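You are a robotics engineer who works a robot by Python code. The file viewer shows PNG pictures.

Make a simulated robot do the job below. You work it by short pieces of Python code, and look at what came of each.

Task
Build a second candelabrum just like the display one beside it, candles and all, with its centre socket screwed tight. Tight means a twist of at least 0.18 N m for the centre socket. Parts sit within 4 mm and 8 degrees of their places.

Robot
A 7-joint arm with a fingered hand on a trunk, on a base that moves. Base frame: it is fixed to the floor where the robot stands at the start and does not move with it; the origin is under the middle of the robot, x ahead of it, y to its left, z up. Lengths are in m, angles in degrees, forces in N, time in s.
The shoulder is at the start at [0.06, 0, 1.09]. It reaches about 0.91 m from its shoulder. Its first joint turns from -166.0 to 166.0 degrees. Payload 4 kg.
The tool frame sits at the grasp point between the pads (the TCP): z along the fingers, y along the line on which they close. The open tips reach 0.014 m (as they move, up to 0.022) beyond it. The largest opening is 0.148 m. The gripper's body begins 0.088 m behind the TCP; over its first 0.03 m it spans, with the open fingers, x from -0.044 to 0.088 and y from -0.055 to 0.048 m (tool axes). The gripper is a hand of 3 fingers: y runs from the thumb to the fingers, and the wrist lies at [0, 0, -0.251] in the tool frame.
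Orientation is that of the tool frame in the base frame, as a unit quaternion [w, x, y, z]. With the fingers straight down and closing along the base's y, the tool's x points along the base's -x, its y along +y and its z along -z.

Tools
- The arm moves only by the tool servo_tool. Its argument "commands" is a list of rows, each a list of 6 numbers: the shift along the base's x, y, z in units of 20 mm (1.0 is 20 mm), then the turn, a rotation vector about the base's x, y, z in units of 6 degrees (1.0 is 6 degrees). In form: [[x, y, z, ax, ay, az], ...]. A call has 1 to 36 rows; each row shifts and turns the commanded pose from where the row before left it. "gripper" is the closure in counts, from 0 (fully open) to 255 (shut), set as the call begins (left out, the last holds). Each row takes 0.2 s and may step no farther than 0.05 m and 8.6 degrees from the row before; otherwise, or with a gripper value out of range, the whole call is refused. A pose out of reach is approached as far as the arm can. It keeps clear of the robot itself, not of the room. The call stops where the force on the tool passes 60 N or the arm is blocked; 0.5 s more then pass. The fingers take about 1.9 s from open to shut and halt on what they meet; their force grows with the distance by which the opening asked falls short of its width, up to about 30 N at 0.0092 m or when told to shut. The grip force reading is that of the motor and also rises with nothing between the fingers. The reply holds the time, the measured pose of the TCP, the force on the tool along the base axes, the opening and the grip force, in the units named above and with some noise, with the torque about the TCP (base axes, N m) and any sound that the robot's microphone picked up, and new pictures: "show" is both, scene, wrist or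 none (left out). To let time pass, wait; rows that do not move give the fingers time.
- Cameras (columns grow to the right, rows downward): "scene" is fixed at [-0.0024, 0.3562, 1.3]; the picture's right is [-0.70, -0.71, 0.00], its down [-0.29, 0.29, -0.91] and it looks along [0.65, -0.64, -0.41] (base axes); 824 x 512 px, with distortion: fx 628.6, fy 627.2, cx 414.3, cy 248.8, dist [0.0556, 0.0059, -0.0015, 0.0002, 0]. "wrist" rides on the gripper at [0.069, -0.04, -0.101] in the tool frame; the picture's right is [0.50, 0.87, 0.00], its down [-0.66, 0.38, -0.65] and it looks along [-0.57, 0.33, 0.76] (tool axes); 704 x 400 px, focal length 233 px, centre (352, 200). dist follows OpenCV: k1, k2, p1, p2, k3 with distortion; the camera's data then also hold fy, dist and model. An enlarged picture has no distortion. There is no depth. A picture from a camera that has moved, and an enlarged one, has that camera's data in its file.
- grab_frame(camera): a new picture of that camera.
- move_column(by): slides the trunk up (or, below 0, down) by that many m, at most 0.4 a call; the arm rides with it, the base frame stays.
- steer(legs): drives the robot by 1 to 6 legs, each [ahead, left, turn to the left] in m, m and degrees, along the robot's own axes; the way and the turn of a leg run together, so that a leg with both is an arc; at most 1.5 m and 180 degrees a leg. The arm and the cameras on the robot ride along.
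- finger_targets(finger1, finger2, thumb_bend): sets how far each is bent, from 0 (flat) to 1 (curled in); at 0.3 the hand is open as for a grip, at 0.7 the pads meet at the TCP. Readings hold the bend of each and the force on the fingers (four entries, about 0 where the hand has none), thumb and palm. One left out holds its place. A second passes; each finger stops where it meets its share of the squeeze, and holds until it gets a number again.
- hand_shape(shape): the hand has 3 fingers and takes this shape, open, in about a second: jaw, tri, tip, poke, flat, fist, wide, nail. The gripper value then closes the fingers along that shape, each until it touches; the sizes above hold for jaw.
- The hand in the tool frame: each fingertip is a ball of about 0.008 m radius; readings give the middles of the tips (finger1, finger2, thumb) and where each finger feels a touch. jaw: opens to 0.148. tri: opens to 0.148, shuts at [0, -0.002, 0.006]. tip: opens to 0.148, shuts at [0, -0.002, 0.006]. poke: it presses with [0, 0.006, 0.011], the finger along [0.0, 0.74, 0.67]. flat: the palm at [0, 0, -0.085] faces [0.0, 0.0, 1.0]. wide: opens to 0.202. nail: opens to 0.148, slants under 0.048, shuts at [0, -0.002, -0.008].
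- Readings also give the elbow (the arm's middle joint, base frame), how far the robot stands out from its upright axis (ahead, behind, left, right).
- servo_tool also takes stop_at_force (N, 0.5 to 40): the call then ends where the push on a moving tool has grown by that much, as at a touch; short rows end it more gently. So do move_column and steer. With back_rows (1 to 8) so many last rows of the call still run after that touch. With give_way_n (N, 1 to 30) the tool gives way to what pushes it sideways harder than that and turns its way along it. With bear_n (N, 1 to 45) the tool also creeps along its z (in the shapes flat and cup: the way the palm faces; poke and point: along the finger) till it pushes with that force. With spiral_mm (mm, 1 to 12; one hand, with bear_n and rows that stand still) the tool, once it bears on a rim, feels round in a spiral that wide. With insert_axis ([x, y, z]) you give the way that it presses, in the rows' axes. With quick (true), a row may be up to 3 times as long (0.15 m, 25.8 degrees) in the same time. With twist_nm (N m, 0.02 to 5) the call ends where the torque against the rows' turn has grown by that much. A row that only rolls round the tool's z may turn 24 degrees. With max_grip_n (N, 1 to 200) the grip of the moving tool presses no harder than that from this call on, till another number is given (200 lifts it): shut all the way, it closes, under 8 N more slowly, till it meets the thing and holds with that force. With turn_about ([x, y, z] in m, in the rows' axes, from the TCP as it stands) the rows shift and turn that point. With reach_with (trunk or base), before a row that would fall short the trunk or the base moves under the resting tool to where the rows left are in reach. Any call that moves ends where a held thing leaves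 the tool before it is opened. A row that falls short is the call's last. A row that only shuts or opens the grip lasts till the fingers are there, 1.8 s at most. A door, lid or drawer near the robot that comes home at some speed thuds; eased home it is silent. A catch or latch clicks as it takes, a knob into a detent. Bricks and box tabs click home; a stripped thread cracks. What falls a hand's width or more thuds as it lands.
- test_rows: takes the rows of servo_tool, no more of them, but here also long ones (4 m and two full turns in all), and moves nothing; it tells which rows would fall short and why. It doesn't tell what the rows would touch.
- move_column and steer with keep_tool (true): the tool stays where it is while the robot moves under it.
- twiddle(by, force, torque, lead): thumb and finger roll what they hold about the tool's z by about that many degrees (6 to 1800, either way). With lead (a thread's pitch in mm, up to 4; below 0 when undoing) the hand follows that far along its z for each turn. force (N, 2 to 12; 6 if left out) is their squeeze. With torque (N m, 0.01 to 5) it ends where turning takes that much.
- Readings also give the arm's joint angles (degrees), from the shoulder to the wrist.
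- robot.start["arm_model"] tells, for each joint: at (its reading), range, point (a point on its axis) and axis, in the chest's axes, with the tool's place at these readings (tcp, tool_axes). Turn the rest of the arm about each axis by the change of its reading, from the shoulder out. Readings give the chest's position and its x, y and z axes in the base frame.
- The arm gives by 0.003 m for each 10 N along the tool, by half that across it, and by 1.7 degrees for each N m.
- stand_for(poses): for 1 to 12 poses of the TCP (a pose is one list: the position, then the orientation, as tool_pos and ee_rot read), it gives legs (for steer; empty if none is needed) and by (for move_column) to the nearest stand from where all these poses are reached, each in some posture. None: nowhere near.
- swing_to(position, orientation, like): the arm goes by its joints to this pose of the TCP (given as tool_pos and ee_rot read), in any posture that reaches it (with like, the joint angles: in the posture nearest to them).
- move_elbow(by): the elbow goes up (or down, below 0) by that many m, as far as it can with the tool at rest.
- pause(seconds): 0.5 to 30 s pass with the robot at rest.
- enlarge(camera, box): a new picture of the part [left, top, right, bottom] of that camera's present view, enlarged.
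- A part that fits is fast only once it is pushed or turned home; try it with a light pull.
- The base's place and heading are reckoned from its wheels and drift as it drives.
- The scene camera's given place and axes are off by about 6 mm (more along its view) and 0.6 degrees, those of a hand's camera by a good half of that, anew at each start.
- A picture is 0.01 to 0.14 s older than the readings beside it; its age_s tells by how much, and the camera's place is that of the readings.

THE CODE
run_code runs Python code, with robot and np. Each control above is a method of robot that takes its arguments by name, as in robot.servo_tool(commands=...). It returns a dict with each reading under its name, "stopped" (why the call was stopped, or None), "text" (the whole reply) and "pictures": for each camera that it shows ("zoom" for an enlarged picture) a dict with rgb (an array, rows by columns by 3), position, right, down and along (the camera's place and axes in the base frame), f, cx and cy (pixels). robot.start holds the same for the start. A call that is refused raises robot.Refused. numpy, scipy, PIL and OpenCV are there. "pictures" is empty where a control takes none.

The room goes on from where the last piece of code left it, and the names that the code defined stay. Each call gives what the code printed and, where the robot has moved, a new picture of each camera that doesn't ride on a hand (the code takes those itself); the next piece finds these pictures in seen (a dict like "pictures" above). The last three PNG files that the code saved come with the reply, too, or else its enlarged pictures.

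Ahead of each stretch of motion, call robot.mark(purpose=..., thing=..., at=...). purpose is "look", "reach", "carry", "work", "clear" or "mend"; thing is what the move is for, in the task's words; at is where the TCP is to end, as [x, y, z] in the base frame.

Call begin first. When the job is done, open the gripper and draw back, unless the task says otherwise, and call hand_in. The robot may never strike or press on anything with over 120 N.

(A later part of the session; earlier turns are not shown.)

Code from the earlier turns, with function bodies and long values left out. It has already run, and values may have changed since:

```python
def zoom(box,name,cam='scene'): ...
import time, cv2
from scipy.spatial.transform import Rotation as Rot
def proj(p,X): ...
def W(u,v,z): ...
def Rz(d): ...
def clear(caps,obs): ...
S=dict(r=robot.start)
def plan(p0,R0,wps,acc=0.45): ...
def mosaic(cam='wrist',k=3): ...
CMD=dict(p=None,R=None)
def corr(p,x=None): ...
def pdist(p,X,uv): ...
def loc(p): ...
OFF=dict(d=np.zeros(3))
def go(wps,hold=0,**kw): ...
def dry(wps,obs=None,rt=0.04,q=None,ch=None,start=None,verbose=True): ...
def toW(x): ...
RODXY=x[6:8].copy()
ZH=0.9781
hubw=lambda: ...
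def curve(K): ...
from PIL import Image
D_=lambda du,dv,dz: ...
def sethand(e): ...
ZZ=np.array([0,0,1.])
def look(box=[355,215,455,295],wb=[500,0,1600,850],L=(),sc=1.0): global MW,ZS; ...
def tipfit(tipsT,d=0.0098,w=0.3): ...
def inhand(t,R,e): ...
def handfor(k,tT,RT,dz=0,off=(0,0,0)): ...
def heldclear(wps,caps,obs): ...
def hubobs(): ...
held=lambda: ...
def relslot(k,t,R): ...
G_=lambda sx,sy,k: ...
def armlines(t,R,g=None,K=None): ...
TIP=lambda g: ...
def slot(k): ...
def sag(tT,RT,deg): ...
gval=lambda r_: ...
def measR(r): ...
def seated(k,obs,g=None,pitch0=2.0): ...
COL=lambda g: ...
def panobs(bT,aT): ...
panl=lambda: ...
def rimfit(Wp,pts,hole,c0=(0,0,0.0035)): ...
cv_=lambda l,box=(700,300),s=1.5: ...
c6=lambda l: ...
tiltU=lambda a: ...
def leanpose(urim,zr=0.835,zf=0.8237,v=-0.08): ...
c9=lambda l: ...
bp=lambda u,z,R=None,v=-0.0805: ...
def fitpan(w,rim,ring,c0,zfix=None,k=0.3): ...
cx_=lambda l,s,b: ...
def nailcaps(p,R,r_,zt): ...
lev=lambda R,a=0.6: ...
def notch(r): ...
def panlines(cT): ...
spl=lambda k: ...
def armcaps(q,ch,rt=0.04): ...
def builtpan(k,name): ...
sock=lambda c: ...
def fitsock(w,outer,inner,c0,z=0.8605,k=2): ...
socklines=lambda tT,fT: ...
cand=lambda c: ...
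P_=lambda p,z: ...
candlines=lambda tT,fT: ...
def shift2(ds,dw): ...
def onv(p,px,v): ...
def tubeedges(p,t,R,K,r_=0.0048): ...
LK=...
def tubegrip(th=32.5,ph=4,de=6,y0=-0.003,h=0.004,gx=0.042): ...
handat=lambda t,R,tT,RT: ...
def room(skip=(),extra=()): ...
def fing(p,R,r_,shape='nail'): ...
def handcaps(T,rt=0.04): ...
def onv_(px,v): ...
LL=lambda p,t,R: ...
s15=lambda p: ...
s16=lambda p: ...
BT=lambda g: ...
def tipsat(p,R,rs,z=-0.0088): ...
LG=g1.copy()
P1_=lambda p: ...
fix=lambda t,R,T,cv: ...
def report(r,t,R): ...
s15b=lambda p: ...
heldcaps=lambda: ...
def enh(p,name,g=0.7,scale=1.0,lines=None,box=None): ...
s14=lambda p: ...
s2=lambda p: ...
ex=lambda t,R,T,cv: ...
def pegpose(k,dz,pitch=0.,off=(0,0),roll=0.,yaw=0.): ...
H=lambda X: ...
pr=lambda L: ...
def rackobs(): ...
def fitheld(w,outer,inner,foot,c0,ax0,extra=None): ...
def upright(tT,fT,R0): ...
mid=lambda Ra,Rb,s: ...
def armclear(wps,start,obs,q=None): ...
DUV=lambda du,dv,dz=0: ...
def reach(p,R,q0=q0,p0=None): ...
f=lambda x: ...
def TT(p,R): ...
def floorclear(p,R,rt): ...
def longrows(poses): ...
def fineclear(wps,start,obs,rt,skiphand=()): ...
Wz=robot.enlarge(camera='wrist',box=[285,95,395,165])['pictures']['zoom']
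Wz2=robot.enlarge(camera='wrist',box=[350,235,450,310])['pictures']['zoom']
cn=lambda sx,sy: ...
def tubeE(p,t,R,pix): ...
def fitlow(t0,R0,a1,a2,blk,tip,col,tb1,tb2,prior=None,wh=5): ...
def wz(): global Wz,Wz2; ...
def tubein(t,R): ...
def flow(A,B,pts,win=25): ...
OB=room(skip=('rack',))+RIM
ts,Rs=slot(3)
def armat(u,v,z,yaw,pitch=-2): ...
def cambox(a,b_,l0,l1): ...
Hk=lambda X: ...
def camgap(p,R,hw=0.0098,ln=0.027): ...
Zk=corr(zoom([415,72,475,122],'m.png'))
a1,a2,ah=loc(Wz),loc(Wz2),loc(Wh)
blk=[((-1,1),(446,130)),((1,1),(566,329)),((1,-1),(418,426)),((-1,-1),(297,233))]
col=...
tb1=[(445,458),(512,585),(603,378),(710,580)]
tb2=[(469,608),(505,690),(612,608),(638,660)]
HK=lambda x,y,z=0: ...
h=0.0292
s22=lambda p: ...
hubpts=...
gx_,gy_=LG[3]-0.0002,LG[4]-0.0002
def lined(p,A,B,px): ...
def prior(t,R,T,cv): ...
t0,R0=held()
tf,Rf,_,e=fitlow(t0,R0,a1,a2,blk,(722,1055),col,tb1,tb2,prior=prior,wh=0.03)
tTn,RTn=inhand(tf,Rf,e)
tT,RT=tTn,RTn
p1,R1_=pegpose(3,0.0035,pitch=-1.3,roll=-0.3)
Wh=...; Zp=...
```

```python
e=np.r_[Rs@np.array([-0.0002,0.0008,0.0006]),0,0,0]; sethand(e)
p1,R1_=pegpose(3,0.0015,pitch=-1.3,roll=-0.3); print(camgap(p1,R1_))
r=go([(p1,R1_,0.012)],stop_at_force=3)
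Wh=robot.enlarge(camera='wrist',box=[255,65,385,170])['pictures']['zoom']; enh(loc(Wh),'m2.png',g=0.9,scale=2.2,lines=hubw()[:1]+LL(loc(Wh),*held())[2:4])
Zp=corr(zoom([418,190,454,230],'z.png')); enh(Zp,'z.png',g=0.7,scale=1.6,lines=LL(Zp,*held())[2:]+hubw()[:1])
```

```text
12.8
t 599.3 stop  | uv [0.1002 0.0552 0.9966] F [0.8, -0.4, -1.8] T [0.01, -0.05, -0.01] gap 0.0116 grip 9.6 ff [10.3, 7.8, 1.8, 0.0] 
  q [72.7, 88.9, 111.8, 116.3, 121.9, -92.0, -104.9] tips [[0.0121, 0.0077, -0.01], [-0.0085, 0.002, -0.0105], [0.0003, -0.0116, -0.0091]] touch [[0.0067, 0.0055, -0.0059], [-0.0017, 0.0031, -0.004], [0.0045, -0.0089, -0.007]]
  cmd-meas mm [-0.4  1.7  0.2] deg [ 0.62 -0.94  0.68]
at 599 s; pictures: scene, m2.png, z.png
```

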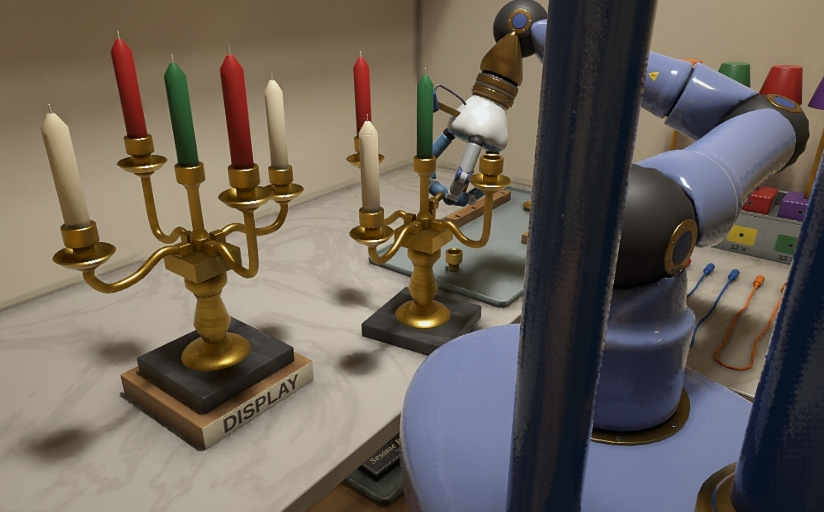

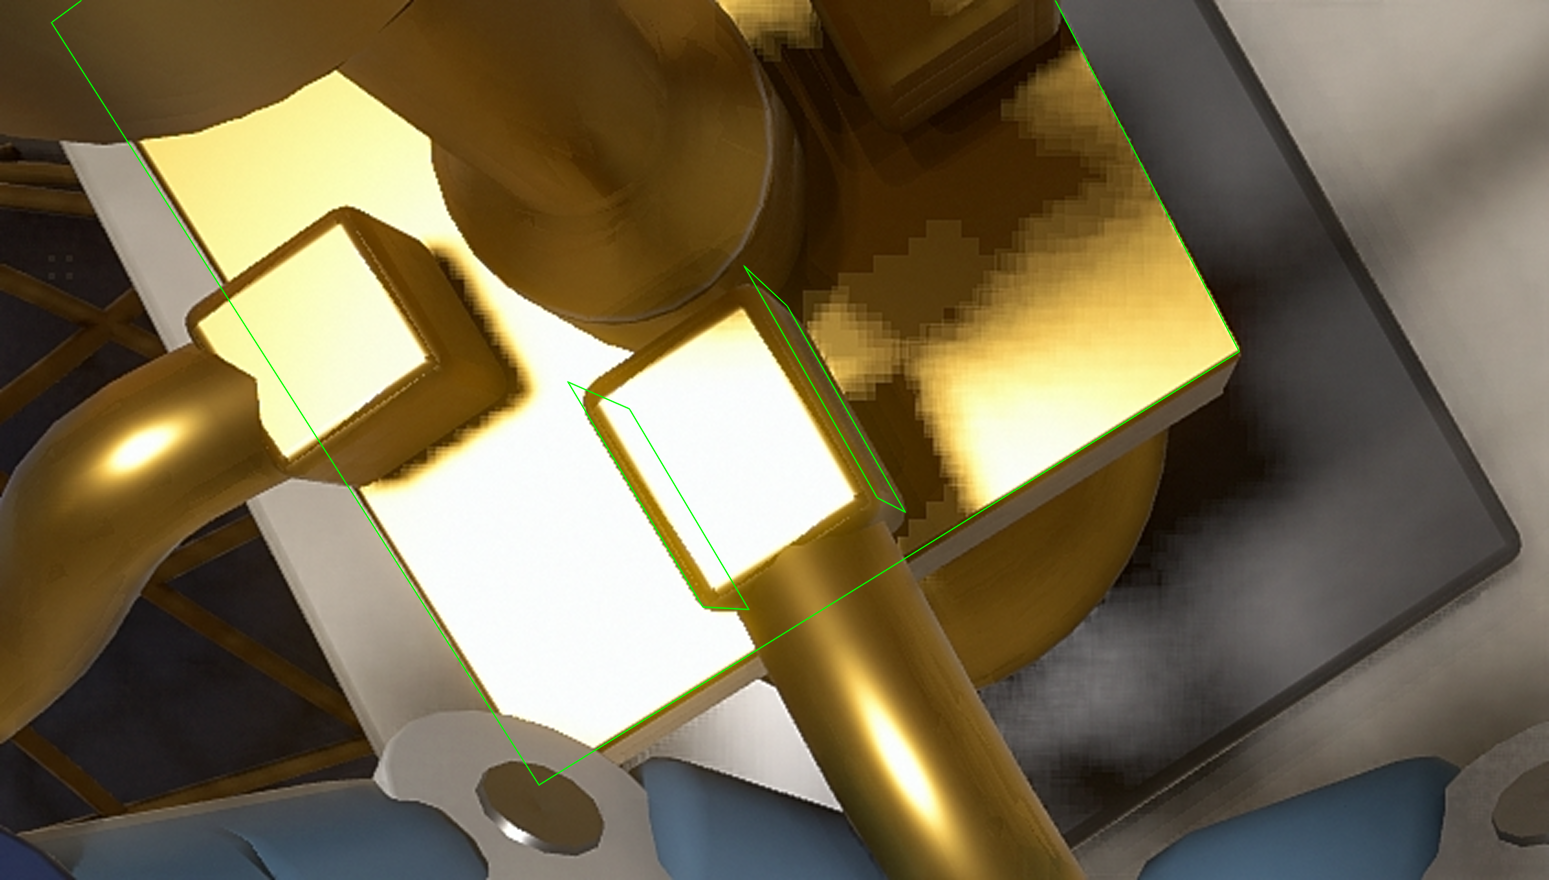

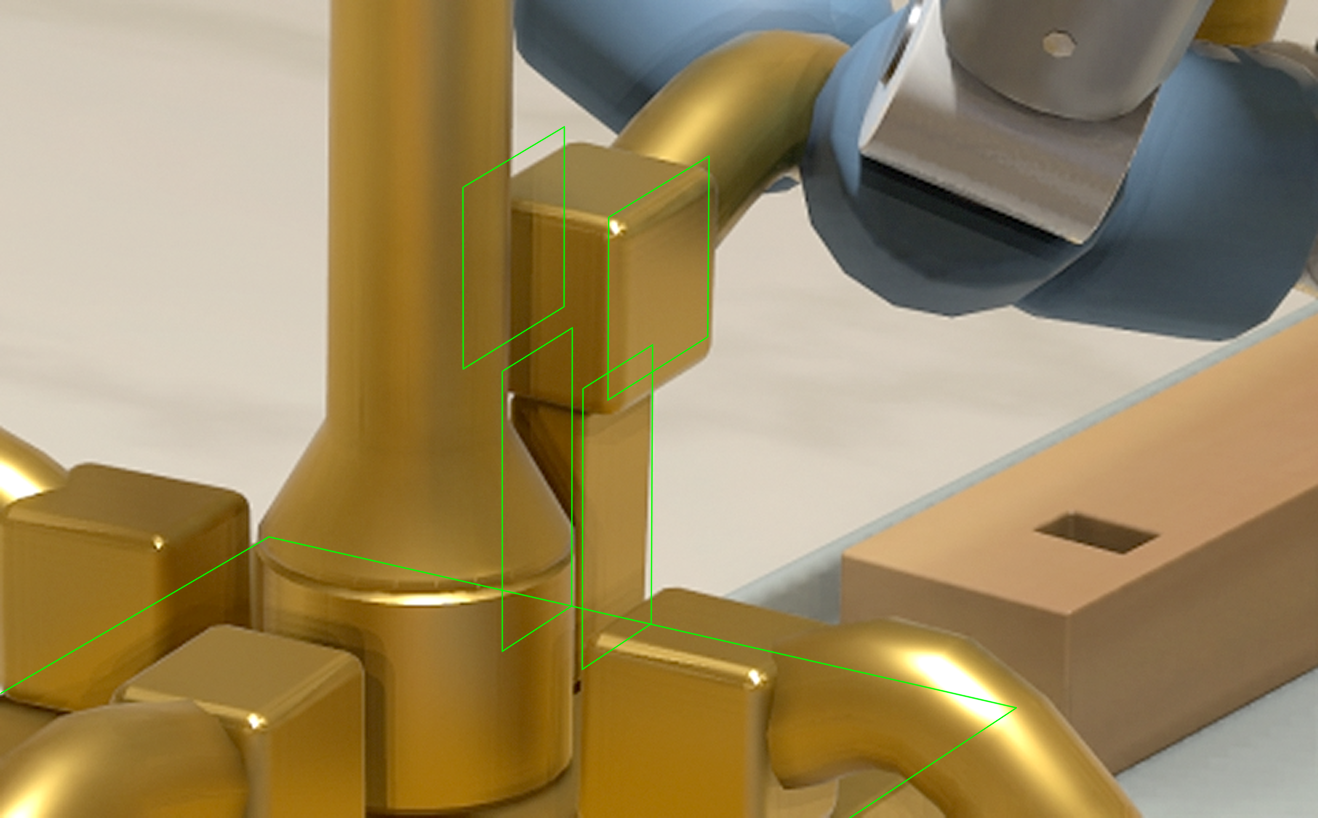

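```python
wz()
enh(loc(Wh),'m2.png',g=0.9,scale=2.2)
Zp=corr(zoom([422,192,446,222],'z.png')); enh(Zp,'z.png',g=0.7,scale=1.8)
```

```text
at 599 s; pictures: m.png, m2.png, z.png
```

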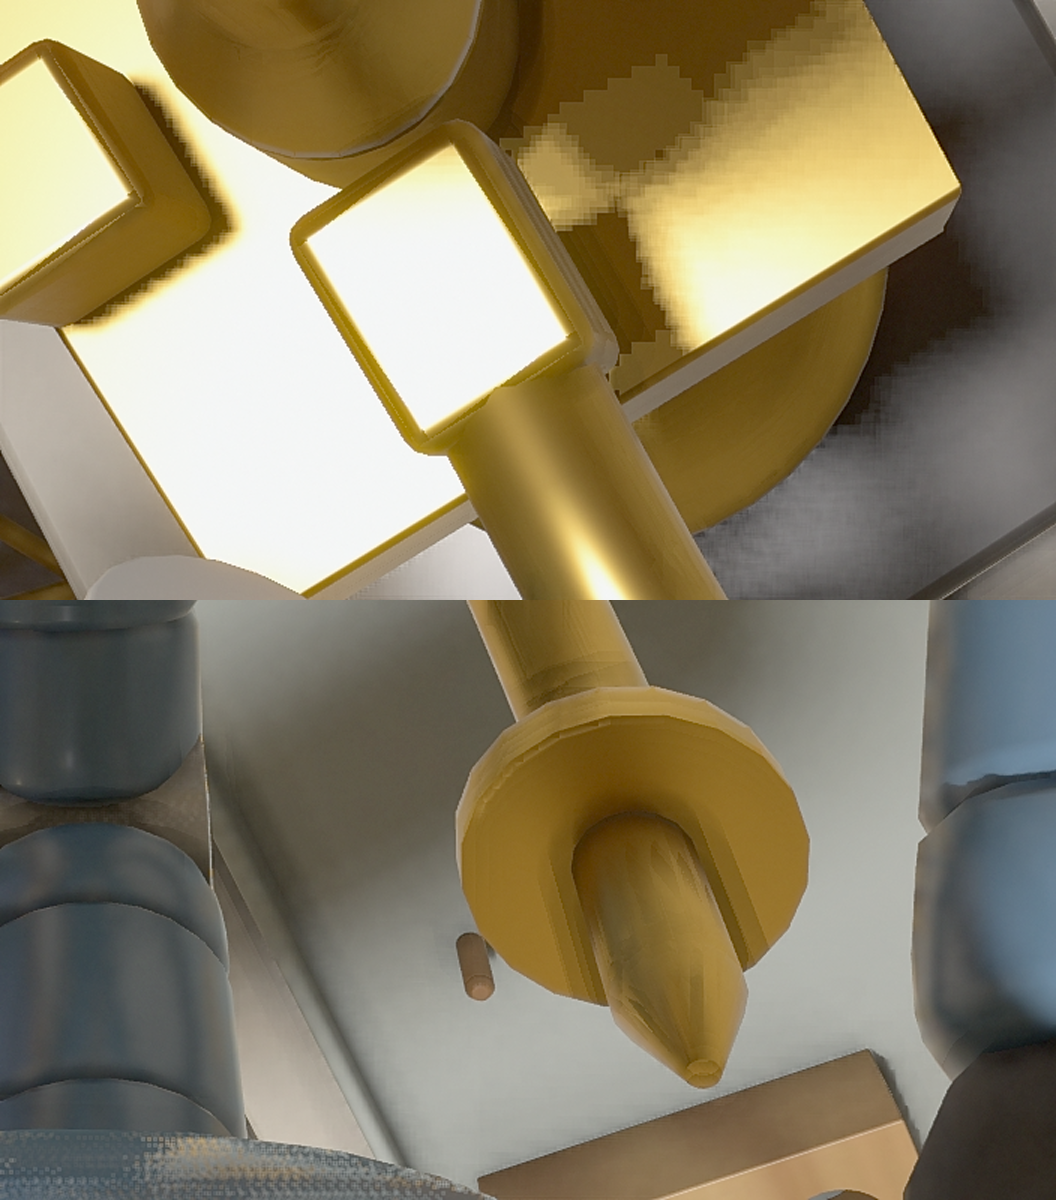

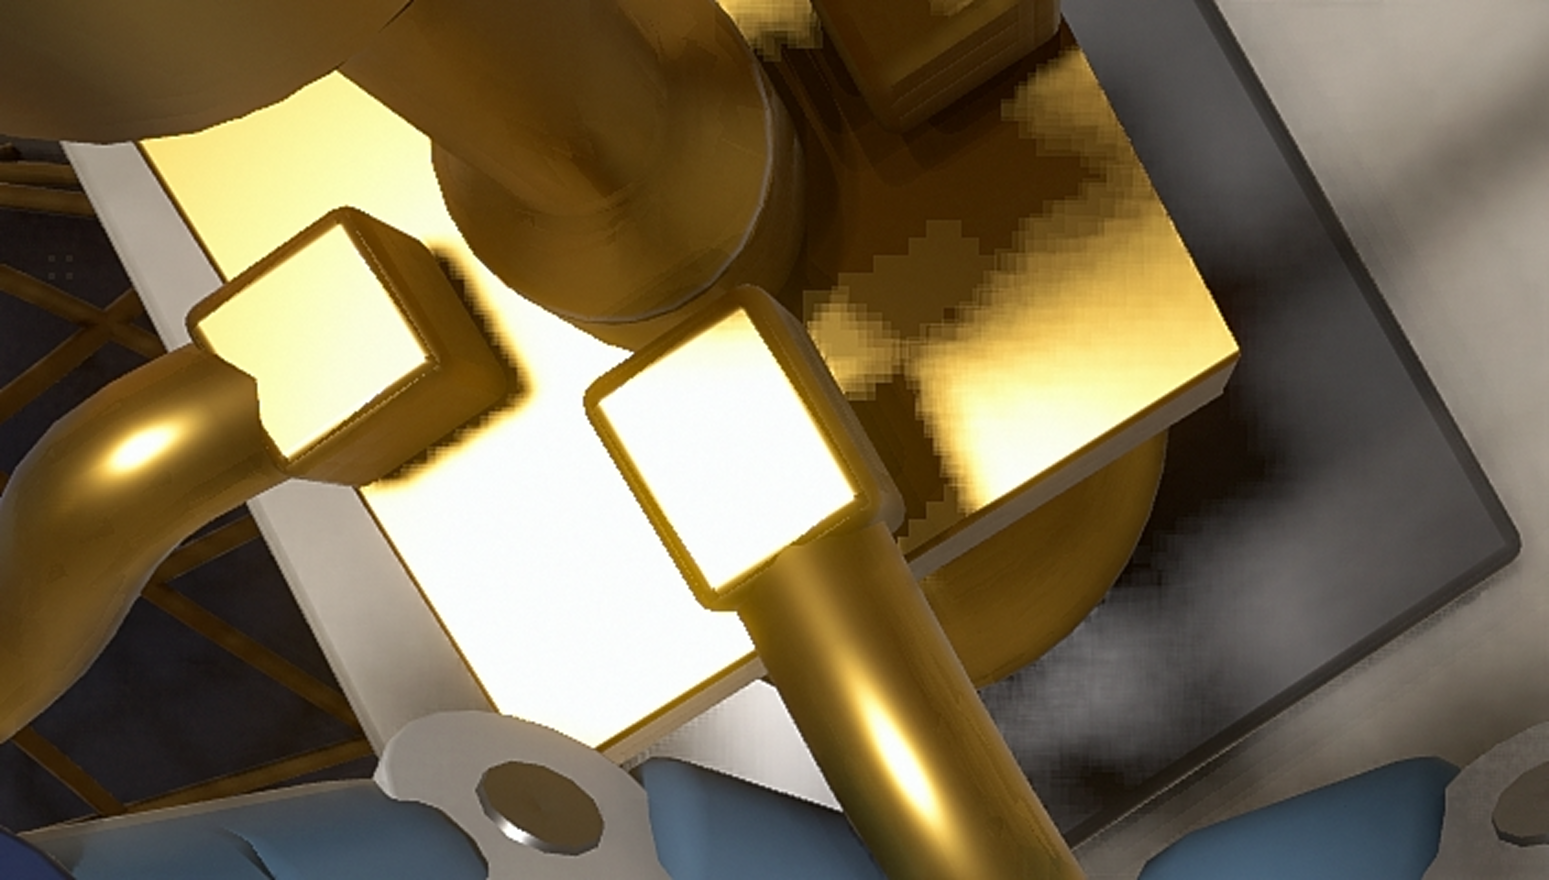

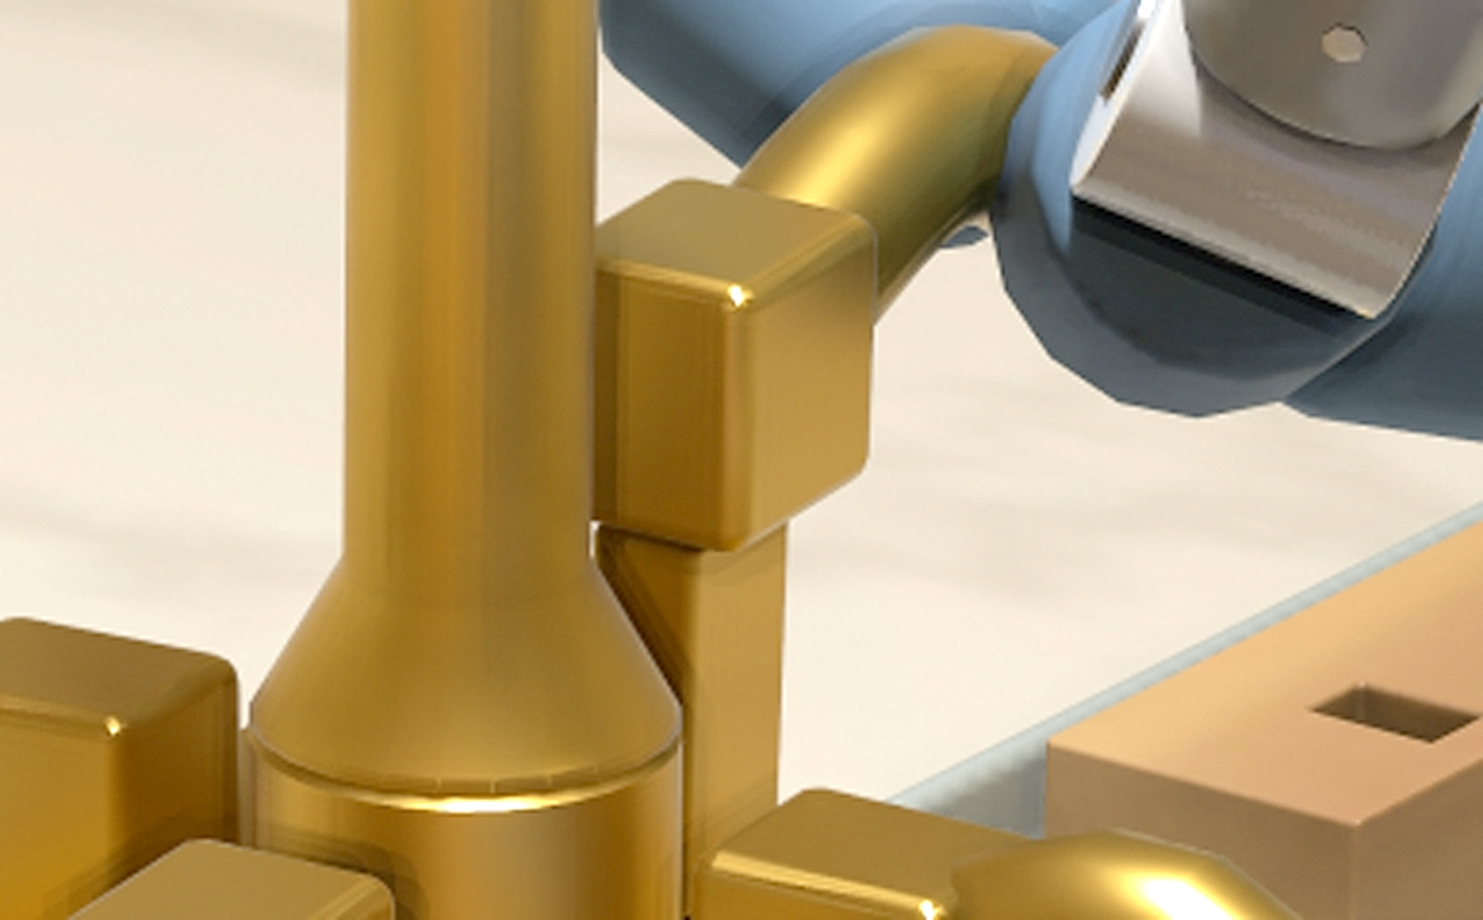

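```python
a1,a2,ah=loc(Wz),loc(Wz2),loc(Wh)
blk=[((-1,1),(452,141)),((1,1),(570,336)),((1,-1),(425,432)),((-1,-1),(306,242))]
col=[(462,880),(476,927),(512,970),(562,996),(765,952),(798,902),(808,848),(792,795),(745,746),(675,717),(595,720),(528,758),(479,812)]
tb1=[(453,462),(517,585),(612,388),(710,580)]; tb2=[(472,608),(508,700),(612,608),(642,672)]
s18=lambda p:np.array(p,float)/1.8
def prior(t,R,T,cv):
    w_=cv(ah); o=[pdist(w_,HK(h,h),s22((1239,351)))]
    o.append([lined(w_,HK(h,-h),HK(-h,-h),s22(px)) for px in ((136,143),(222,280),(362,493),(498,710))]+[lined(w_,HK(h,h),HK(h,-h),s22(px)) for px in ((600,750),(750,655),(960,526))]+[lined(w_,HK(h,h),HK(-h,h),s22(px)) for px in ((1064,22),(1150,183))])
    P=lambda sx,sy,z:t+R@[sx*gx_,sy*gy_,z]; Bq=lambda sx,sy,z:t+R@[LG[11]+sx*(LG[0]-0.0003),sy*(LG[1]-0.0003),z]
    o.append([2*lined(Zp,P(1,-1,0),P(1,-1,-0.02),s18((787,535))),2*lined(Zp,P(1,-1,0),P(1,-1,-0.02),s18((778,790))),lined(Zp,P(-1,1,0),P(-1,1,-0.02),s18((594,540))),lined(Zp,Bq(1,-1,0),Bq(1,-1,0.01),s18((876,250))),lined(Zp,Bq(1,-1,0),Bq(1,-1,0.01),s18((868,450))),lined(Zp,Bq(1,-1,0),Bq(-1,-1,0),s18((800,515)))*0.5])
    return np.concatenate(o)
t0,R0=held()
tf,Rf,_,e=fitlow(t0,R0,a1,a2,blk,(704,1071),col,tb1,tb2,prior=prior,wh=0.05)
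relslot(3,tf,Rf)
tTn,RTn=inhand(tf,Rf,e); print('change in hand',np.degrees(Rot.from_matrix(RT.T@RTn).as_rotvec()).round(1),(RT.T@(tTn-tT)*1000).round(1))
```

```text
arm [0.1007 0.094  0.9993] axes(uv)
 [[ 0.094  0.995 -0.027]
 [-0.995  0.095  0.036]
 [ 0.039  0.023  0.999]] 
 hand err [-0.2 -0.   0.6] [ 0.17 -0.11  0.01] g [  6.6   5.6  12.8   4.6   3.1  20.1 100.7  40.1   4.8  23.2  11.1   1.1] 
 res [ 0.1 -0.1 -0.   0.2 -0.1  0.1  0.  -0.3 -0.5  0.2  0.1  0.2  0.2  0.1 -0.1 -0.1  0.   0.1  0.1  0.1 -0.  -0.3 -0.2  0.1  0.2  0.2 -0.1  0.4  0.4  0.   0.1
  0.1  0.1 -0.1 -0.  -0.3 -0.1  0.1 -0.1 -0.   0.2  0.1 -0.1 -0.4 -0.  -0.4 -0.3  0.5]
peg end in slot frame mm [0.9 0.6 1.1] root [ 0.2  0.1 21.2] turn deg [ 1.3 -2.2 -0.1]
in tool t [ 0.0197 -0.0278  0.014 ] axes
 [[-0.401  0.846  0.353]
 [ 0.808  0.508 -0.299]
 [-0.432  0.165 -0.887]] tilt in hand 27.5 tilt world 2.6 tips in arm [[0.0421, 0.0076, 0.008], [0.046, -0.0128, 0.0029], [0.0309, -0.012, 0.0088]]
change in hand [ 1.5 -1.1 -0.1] [ 0.6  0.2 -1.1]
at 599 s; pictures: none, as the robot has not moved
```

```python
tT,RT=tTn,RTn; sethand(e)
kw_=dict(pitch=-1.5,roll=-0.3,off=(0.0002,-0.0001))
p1,R1_=pegpose(3,0.0011,**kw_); p2,_=pegpose(3,-0.005,**kw_); print(camgap(p1,R1_),Rs.T@(p1-CMD['p'])*1000)
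r=go([(p1,R1_,0.012)])
r=go([(p2,R1_,0.007)],stop_at_force=2.5); print(r['finger forces'],Rs.T@np.array(r['force']))
wz()
Zp=corr(zoom([418,190,454,230],'z.png')); enh(Zp,'z.png',g=0.7,scale=1.6,lines=LL(Zp,*held())[2:]+hubw()[:1])
```

```text
16.5 [-0.5129 -0.1056 -0.3101]
t 600.8 stop  | uv [0.1003 0.057  0.9959] F [0.0, -1.1, -0.4] T [0.05, 0.02, -0.02] gap 0.0094 grip 4.1 ff [6.3, 4.0, 1.6, 0.1] 
  q [71.9, 88.5, 111.2, 115.0, 122.9, -92.9, -104.5] tips [[0.0122, 0.0092, -0.0079], [-0.0088, 0.002, -0.0108], [-0.0002, -0.0105, -0.0093]] touch [[0.0085, 0.0065, -0.0038], [-0.002, 0.0034, -0.0031], [0.0047, -0.0071, -0.0062]]
  cmd-meas mm [-0.6  1.4  1. ] deg [ 0.55 -0.77  0.66]
t 602.3 stop  | uv [0.099  0.056  0.9904] F [0.6, -2.9, -1.2] T [0.04, -0.01, 0.0] gap 0.0099 grip 5.6 ff [6.5, 3.0, 2.6, 0.0] 
  q [72.1, 88.9, 110.6, 115.3, 122.2, -92.5, -104.8] tips [[0.0122, 0.0092, -0.0079], [-0.009, 0.0031, -0.0108], [-0.0002, -0.0105, -0.0093]] touch [[0.0081, 0.0052, -0.0044], [-0.0023, 0.0039, -0.0031], [0.0052, -0.0053, -0.0037]]
  cmd-meas mm [-1.   2.1  0.7] deg [ 0.6  -0.81  0.57]
[6.5, 3.0, 0.1, 0.0, 2.6, 0.0] [ 2.9591 -0.1166 -1.2   ]
at 602 s; pictures: scene, m.png, z.png
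```

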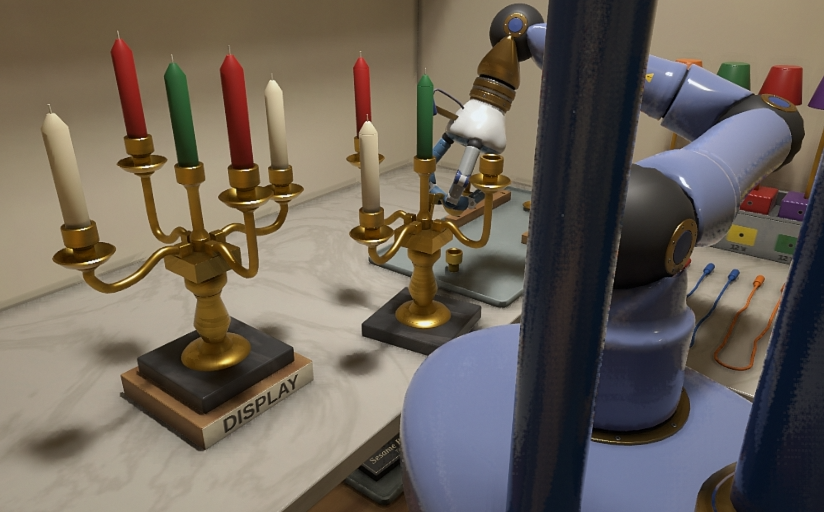

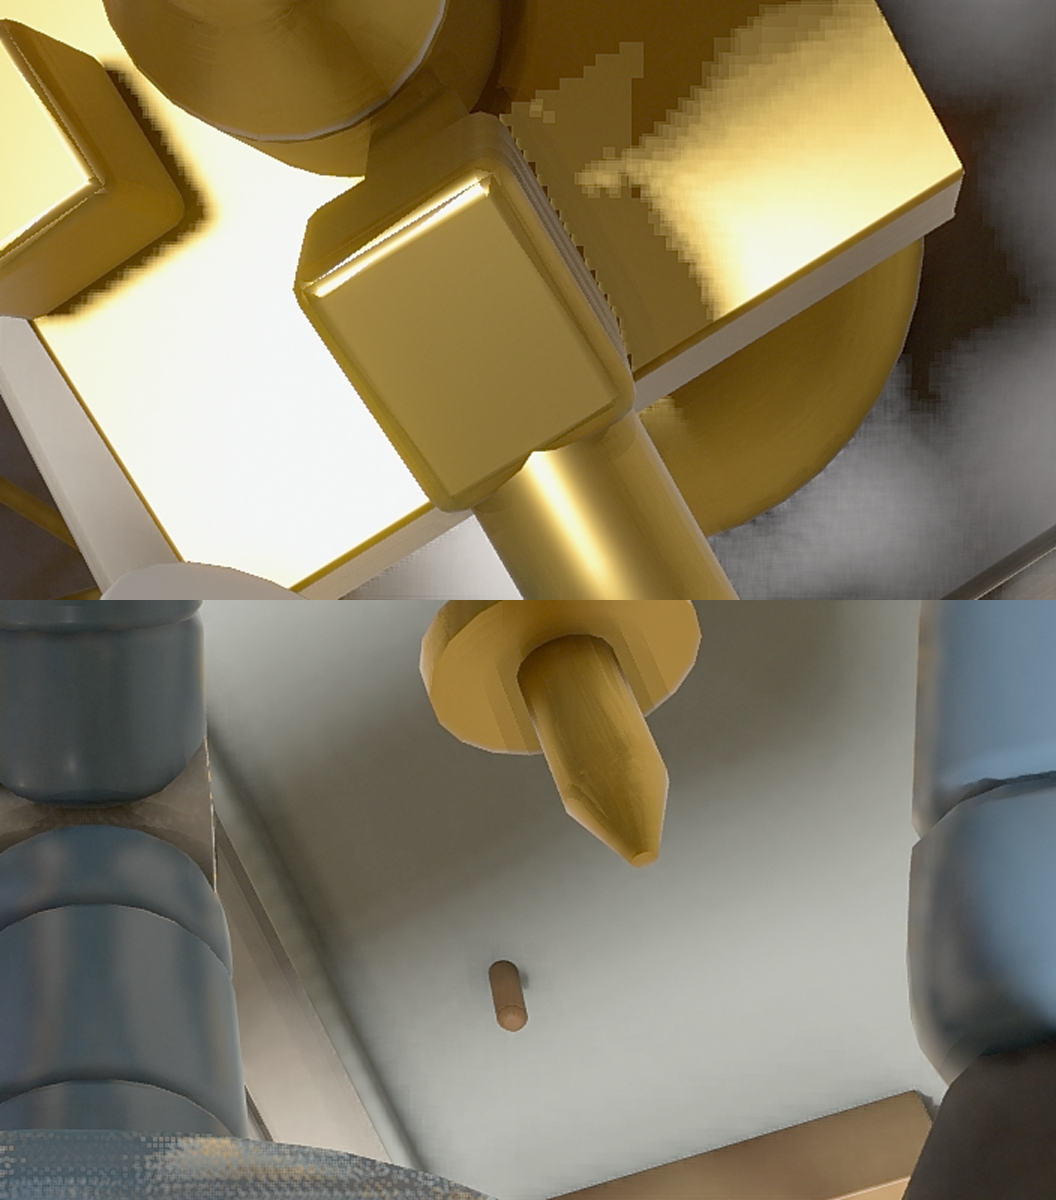

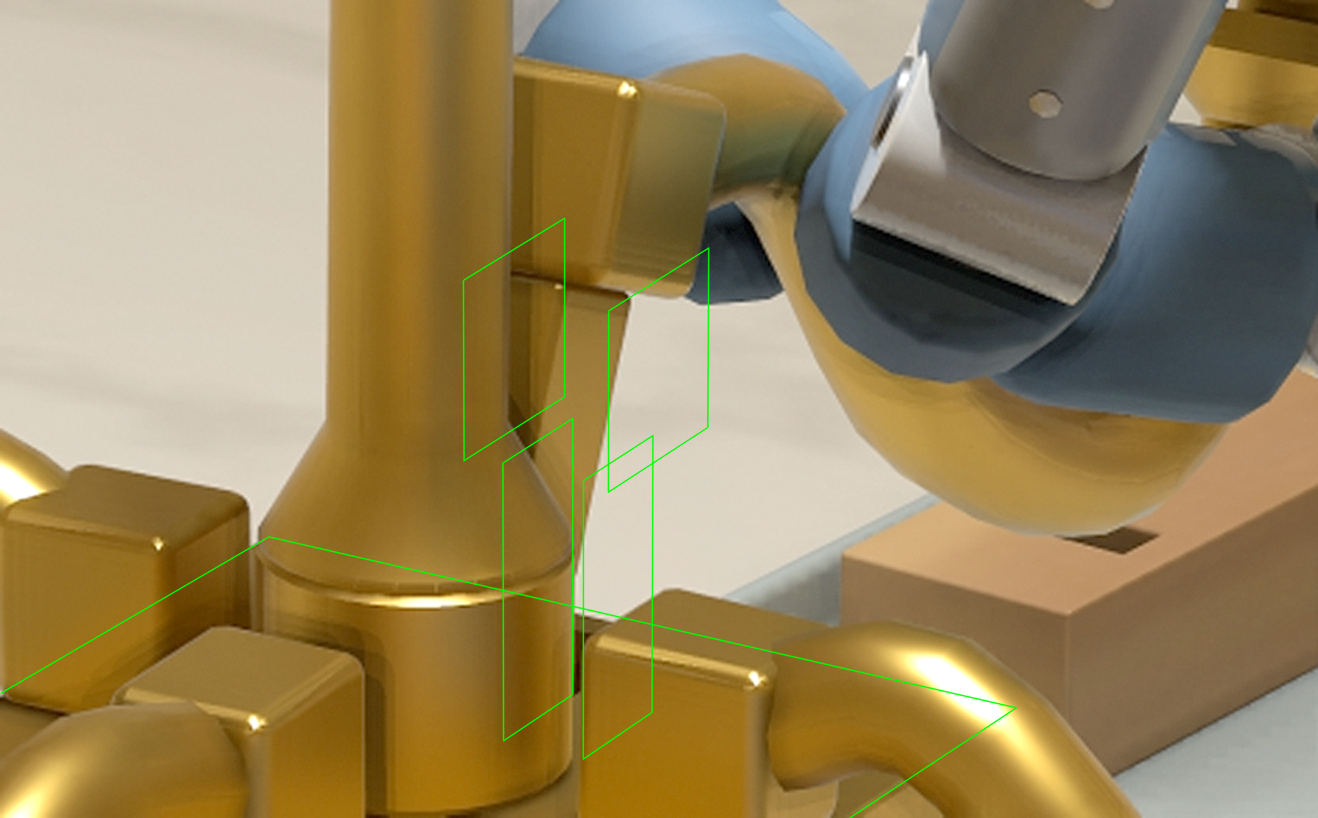

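```python
print(S['r']['text'])
MW=mosaic(); enh(loc(MW),'m2.png',g=0.7,box=[750,250,1400,950],scale=1.8)
Wz=robot.enlarge(camera='wrist',box=[270,85,380,155])['pictures']['zoom']; Wz2=robot.enlarge(camera='wrist',box=[345,245,445,325])['pictures']['zoom']
ims=[np.clip((p['rgb']/255.)**0.62*255,0,255).astype(np.uint8) for p in (Wz,Wz2)]
Image.fromarray(np.vstack([cv2.resize(i,None,fx=1.5,fy=1.5,interpolation=cv2.INTER_CUBIC) for i in ims])).save('m.png')
Zp=corr(zoom([415,165,495,230],'z.png')); enh(Zp,'z.png',g=0.7,scale=1.8)
```

```text
time_s: 602.3
tool_pos: [0.5643, -0.2587, 0.9897]
ee_rot: [-0.2, 0.904, 0.361, 0.115]
force: [0.6, -2.9, -1.2]
wrist_torque: [0.04, -0.01, 0.0]
finger_gap: 0.0099
grip_force: 5.6
shape: nail
bend: [0.72, 0.75, 0.61]
finger forces: [6.5, 3.0, 0.1, 0.0, 2.6, 0.0]
fingertips: [[0.0122, 0.0092, -0.0079], [-0.009, 0.0031, -0.0108], [-0.0002, -0.0105, -0.0093]]
touch: [[0.0081, 0.0052, -0.0044], [-0.0023, 0.0039, -0.0031], [0.0052, -0.0053, -0.0037]]
joint angles: [72.1, 88.9, 110.6, 115.3, 122.2, -92.5, -104.8]
elbow: [0.2556, -0.4674, 1.1073]
joints allow a turn about the tool's z of: [310.0, -70.0]
trunk travel left (down, up): [-0.526, 0.064]
robot x, y, heading: [0.1815, -0.1044, -20.5]
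stands out: [0.494, 0.338, 0.32, 0.382]
chest position: [0.1798, -0.1084, 1.0883]
chest axes: [[0.9381, -0.3464, -0.0003], [0.3464, 0.9381, 0.0002], [0.0002, -0.0003, 1.0]]
at 602 s; pictures: m2.png, m.png, z.png
```

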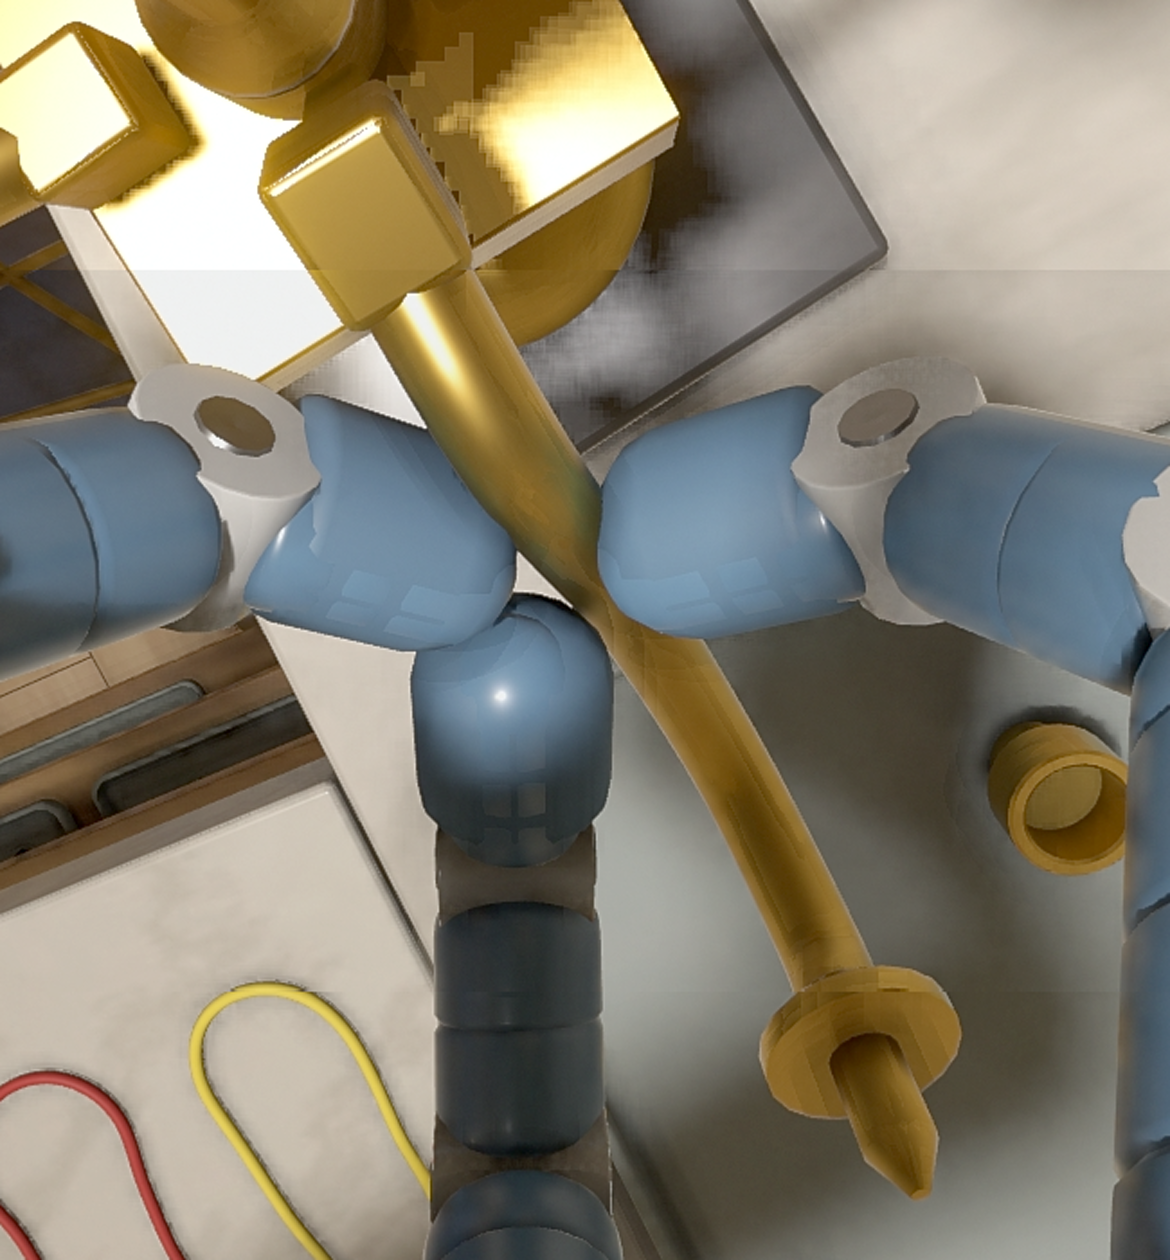

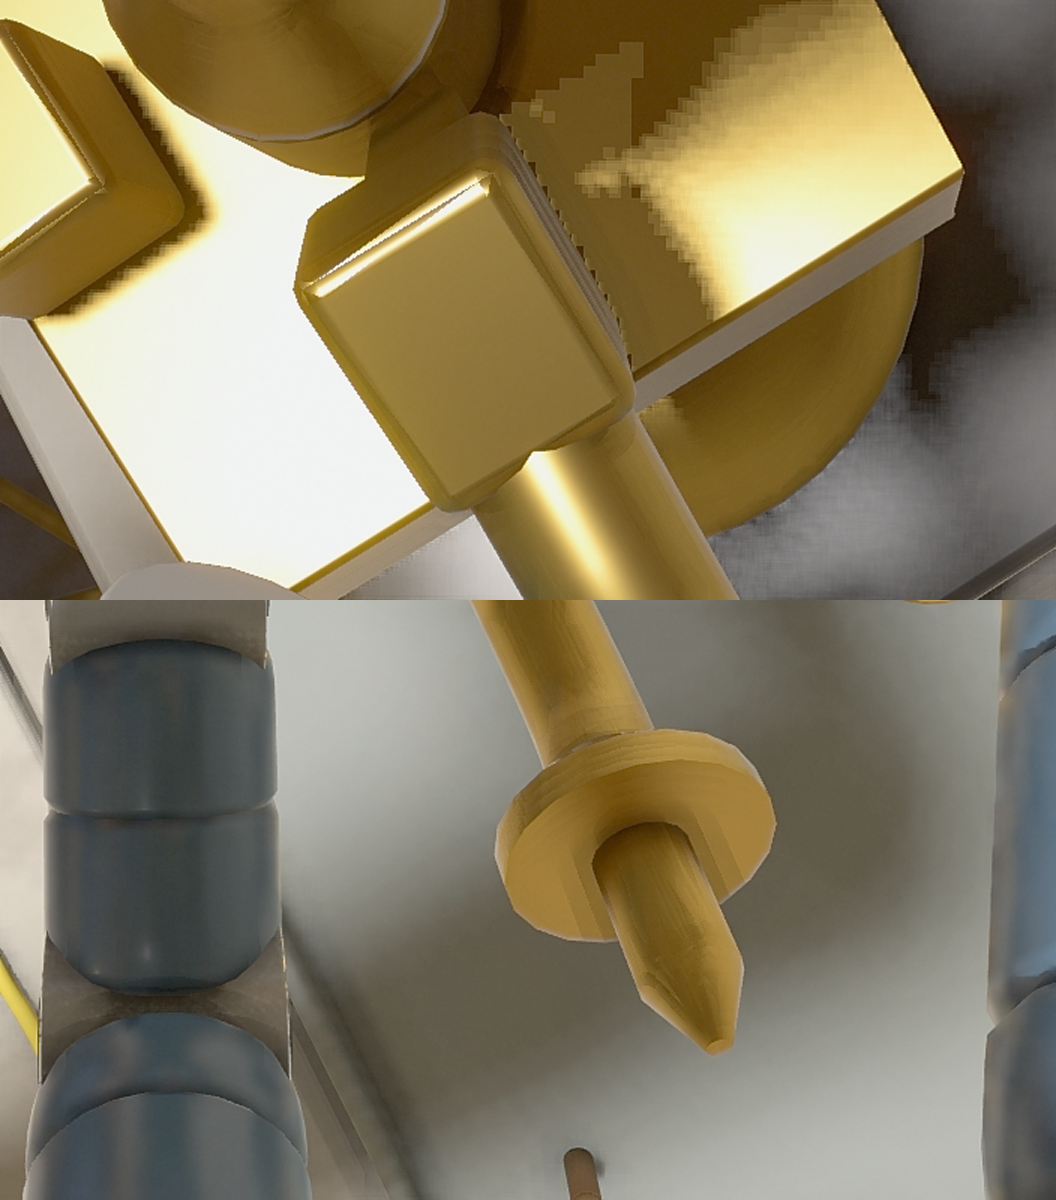

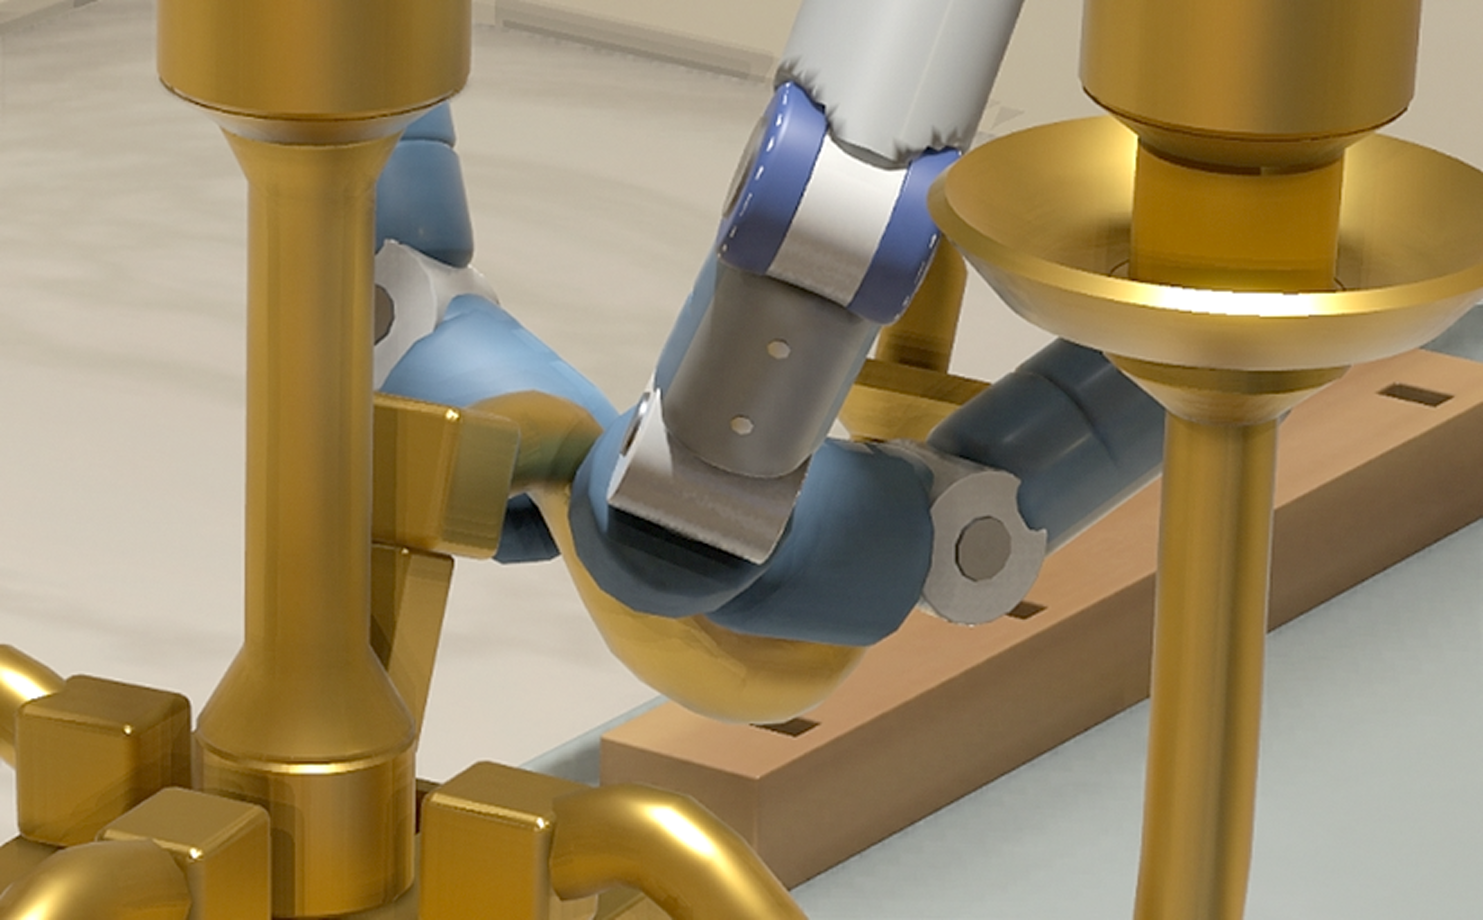

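```python
a1,a2=loc(Wz),loc(Wz2)
blk=[((-1,1),(485,188)),((1,1),(609,397)),((1,-1),(450,494)),((-1,-1),(324,298))]
col=[(504,880),(516,913),(553,935),(600,941),(735,888),(765,855),(775,818),(762,783),(725,762),(665,758),(600,775),(545,808),(512,845)]
tb1=[(478,522),(518,590),(645,425),(730,585)]; tb2=[(478,610),(530,730),(600,610),(645,715)]
t0,R0=held(); G=np.array([0.04,0,0.0015]); Ri=R0@Rot.from_rotvec([0,np.radians(20),0]).as_matrix(); ti=t0+R0@G-Ri@G
def prior(t,R,T,cv):
    w_=cv(a1); o=[pdist(w_,HK(h,h),s15((963,170)))]
    o.append([lined(w_,HK(h,-h),HK(-h,-h),s15(px)) for px in ((29,320),(183,560))]+[lined(w_,HK(h,h),HK(h,-h),s15(px)) for px in ((295,592),(640,378))]+[lined(w_,HK(h,h),HK(-h,h),s15((880,5)))])
    P=lambda sx,sy,z:t+R@[sx*gx_,sy*gy_,z]
    o.append([lined(Zp,P(1,-1,0),P(1,-1,-0.02),s18((452,565))),lined(Zp,P(1,-1,0),P(1,-1,-0.02),s18((414,750)))]); o.append(pdist(Zp,P(1,-1,0),s18((453,560)))*0.5)
    return np.concatenate(o)
tf,Rf,_,e=fitlow(ti,Ri,a1,a2,blk,(717,1046),col,tb1,tb2,prior=prior,wh=0.2)
relslot(3,tf,Rf); tTn,RTn=inhand(tf,Rf,e); tubein(tf-e[:3],Rf)
for sx in (-1,1): print('peg end corner',sx,Hk(tf+Rf@[sx*LG[3],0,-LG[5]]))
print('tips',[Hk(toW(x)+e[:3]) for x in S['r']['fingertips']]); print('touch',[Hk(toW(x)+e[:3]) for x in S['r']['touch']]); report(S['r'],tf-e[:3],Rf)
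print([(np.round(x*1000,1).tolist()) for x in curve(LK)[::6]])
```

```text
arm [0.1027 0.0937 1.0046] axes(uv)
 [[ 0.059  0.998  0.036]
 [-0.942  0.067 -0.329]
 [-0.331 -0.015  0.944]] 
 hand err [ 0.7 -0.7  0.2] [-0.06  0.11 -0.11] g [  6.6   5.6  12.8   4.6   3.1  20.1 100.7  40.1   4.8  23.2  11.1   1.1] 
 res [ 0.1 -0.1  0.2  0.2  0.1  0.1 -0.3 -0.4 -0.2  0.1  0.1  0.2  0.1  0.  -0.2 -0.1  0.1  0.2  0.1 -0.1 -0.2 -0.2 -0.1  0.3  0.3  0.3  0.1  0.3  0.2  0.1 -0.
  0.2  0.2 -0.2 -0.2 -0.   0.  -0.1 -0.  -0.4  0.1 -0.4]
peg end in slot frame mm [-6.   2.1  7.5] root [ 0.7  2.1 26.5] turn deg [-0.6 19.3 -1.8]
in tool t [ 0.0248 -0.03    0.0041] axes
 [[-0.523  0.832  0.185]
 [ 0.847  0.531  0.008]
 [-0.092  0.161 -0.983]] tilt in hand 10.7 tilt world 19.3 tips in arm [[0.041, 0.0084, 0.0098], [0.0471, -0.0129, 0.0086], [0.0309, -0.0126, 0.0087]]
tube axis nearest the tool axis: along f1 5.6 z -1.3 mm; slope 29.3 deg; arm x there 39.6
peg end corner -1 [10.8  2.2  9.1]
peg end corner 1 [19.5  1.9  6. ]
tips [array([63.8,  9.3, 22.1]), array([ 68.7, -12.2,  19.2]), array([ 53.4, -11.4,  24.7])]
touch [array([60.8,  4.4, 18.7]), array([63.5, -4.9, 14.4]), array([53.2, -3.3, 20. ])]
tips in arm [[40.9, 8.4, 9.8], [47.2, -12.9, 8.6], [30.9, -12.6, 8.7]]
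touch in arm [[39.4, 3.4, 5.5], [43.6, -5.7, 2.3], [31.9, -4.5, 4.2]]
touch - tip z [3.5, 7.7, 5.6]
[[5.5, 0.0, 7.8], [13.4, 0.0, 9.7], [21.5, 0.0, 10.3], [29.2, 0.0, 8.2], [36.3, 0.0, 4.1], [42.9, 0.0, -0.5], [49.8, 0.0, -4.8], [57.2, 0.0, -8.1], [64.9, 0.0, -10.5], [73.0, 0.0, -11.9], [81.0, 0.0, -11.3], [88.4, 0.0, -7.9], [94.6, 0.0, -2.6], [98.6, 0.0, 4.4], [100.5, 0.0, 12.3]]
at 602 s; pictures: none, as the robot has not moved
```

```python
tT,RT=tTn,RTn; sethand(e); print(OFF)
cur=CMD['p'].copy(); Rc=CMD['R'].copy()
RK=Rz(188.45); sl1=W(0.2757,-0.2383,0.8441)+OFF['d']
def rackpose(dz,off=(0,0),pitch=-0.7,roll=0.,yaw=0.):
    Ra=RK@Rot.from_rotvec(np.radians([roll,pitch,yaw])).as_matrix(); t=sl1+RK@np.array([off[0],off[1],dz])-Ra@np.array([0,0,-LG[5]]); return handat(t,Ra,tT,RT)
ph_,Rh_=rackpose(0.009)
wps=[(cur+Rs@np.array([0.02,0,0.004]),Rc,0.06,0.008),(W(0.135,-0.045,0.985),mid(Rc,Rh_,0.22),0.2),(ph_+DUV(-0.012,0.022,0.035),Rh_,0.235,0.025),(ph_,Rh_,0.08)]
OB2=[o for o in OB if o[0]!='Ccandle']
q=dry(wps,obs=OB2,rt=0.012); heldclear(wps,heldcaps(),[o for o in OB if o[0] not in('ccol','hub','cstem')]); print([camgap(p_,R_) for p_,R_ in plan(cur,Rc,wps)[:6]])
print([float(clear([(n,R_@a+p_,R_@b_+p_,r_) for n,a,b_,r_ in heldcaps()],[o for o in OB if o[0] in('ccol','hub','cstem')])[0]) for p_,R_ in plan(cur,Rc,wps)[:6]])
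p2,R2_=rackpose(-0.02); q=dry([(p2,R2_)],obs=OB2,rt=0.022,start=(ph_,Rh_),q=q); print(floorclear(p2,R2_,0.022))
```

```text
{'d': array([-0.0002,  0.0011,  0.0011])}
rows 20 ikerr 0.0000 clear 0.0298 ('thp', 'Apan') q_end [ 47.  82.  82.  63.  93. -80. -45.] elbow [-0.089 -0.082  1.133] margin [92. 30. 37. 33. 42. 21. 66.] maxstep 6.0
 test: every row is in reach
 held clear (np.float64(0.0057), 'heldblk', 'arack')
[25.7, 35.3, 52.2, 79.8, 109.2, 136.4]
[0.0057, 0.0109, 0.021, 0.0426, 0.0681, 0.0929]
rows 3 ikerr 0.0000 clear 0.0037 ('th', 'arack') q_end [ 47.  84.  81.  64.  91. -78. -44.] elbow [-0.089 -0.083  1.119] margin [117.  34.  65.  61.  72.  36. 128.] maxstep 1.0
(np.float64(0.0164), 'f2')
at 602 s; pictures: scene
```

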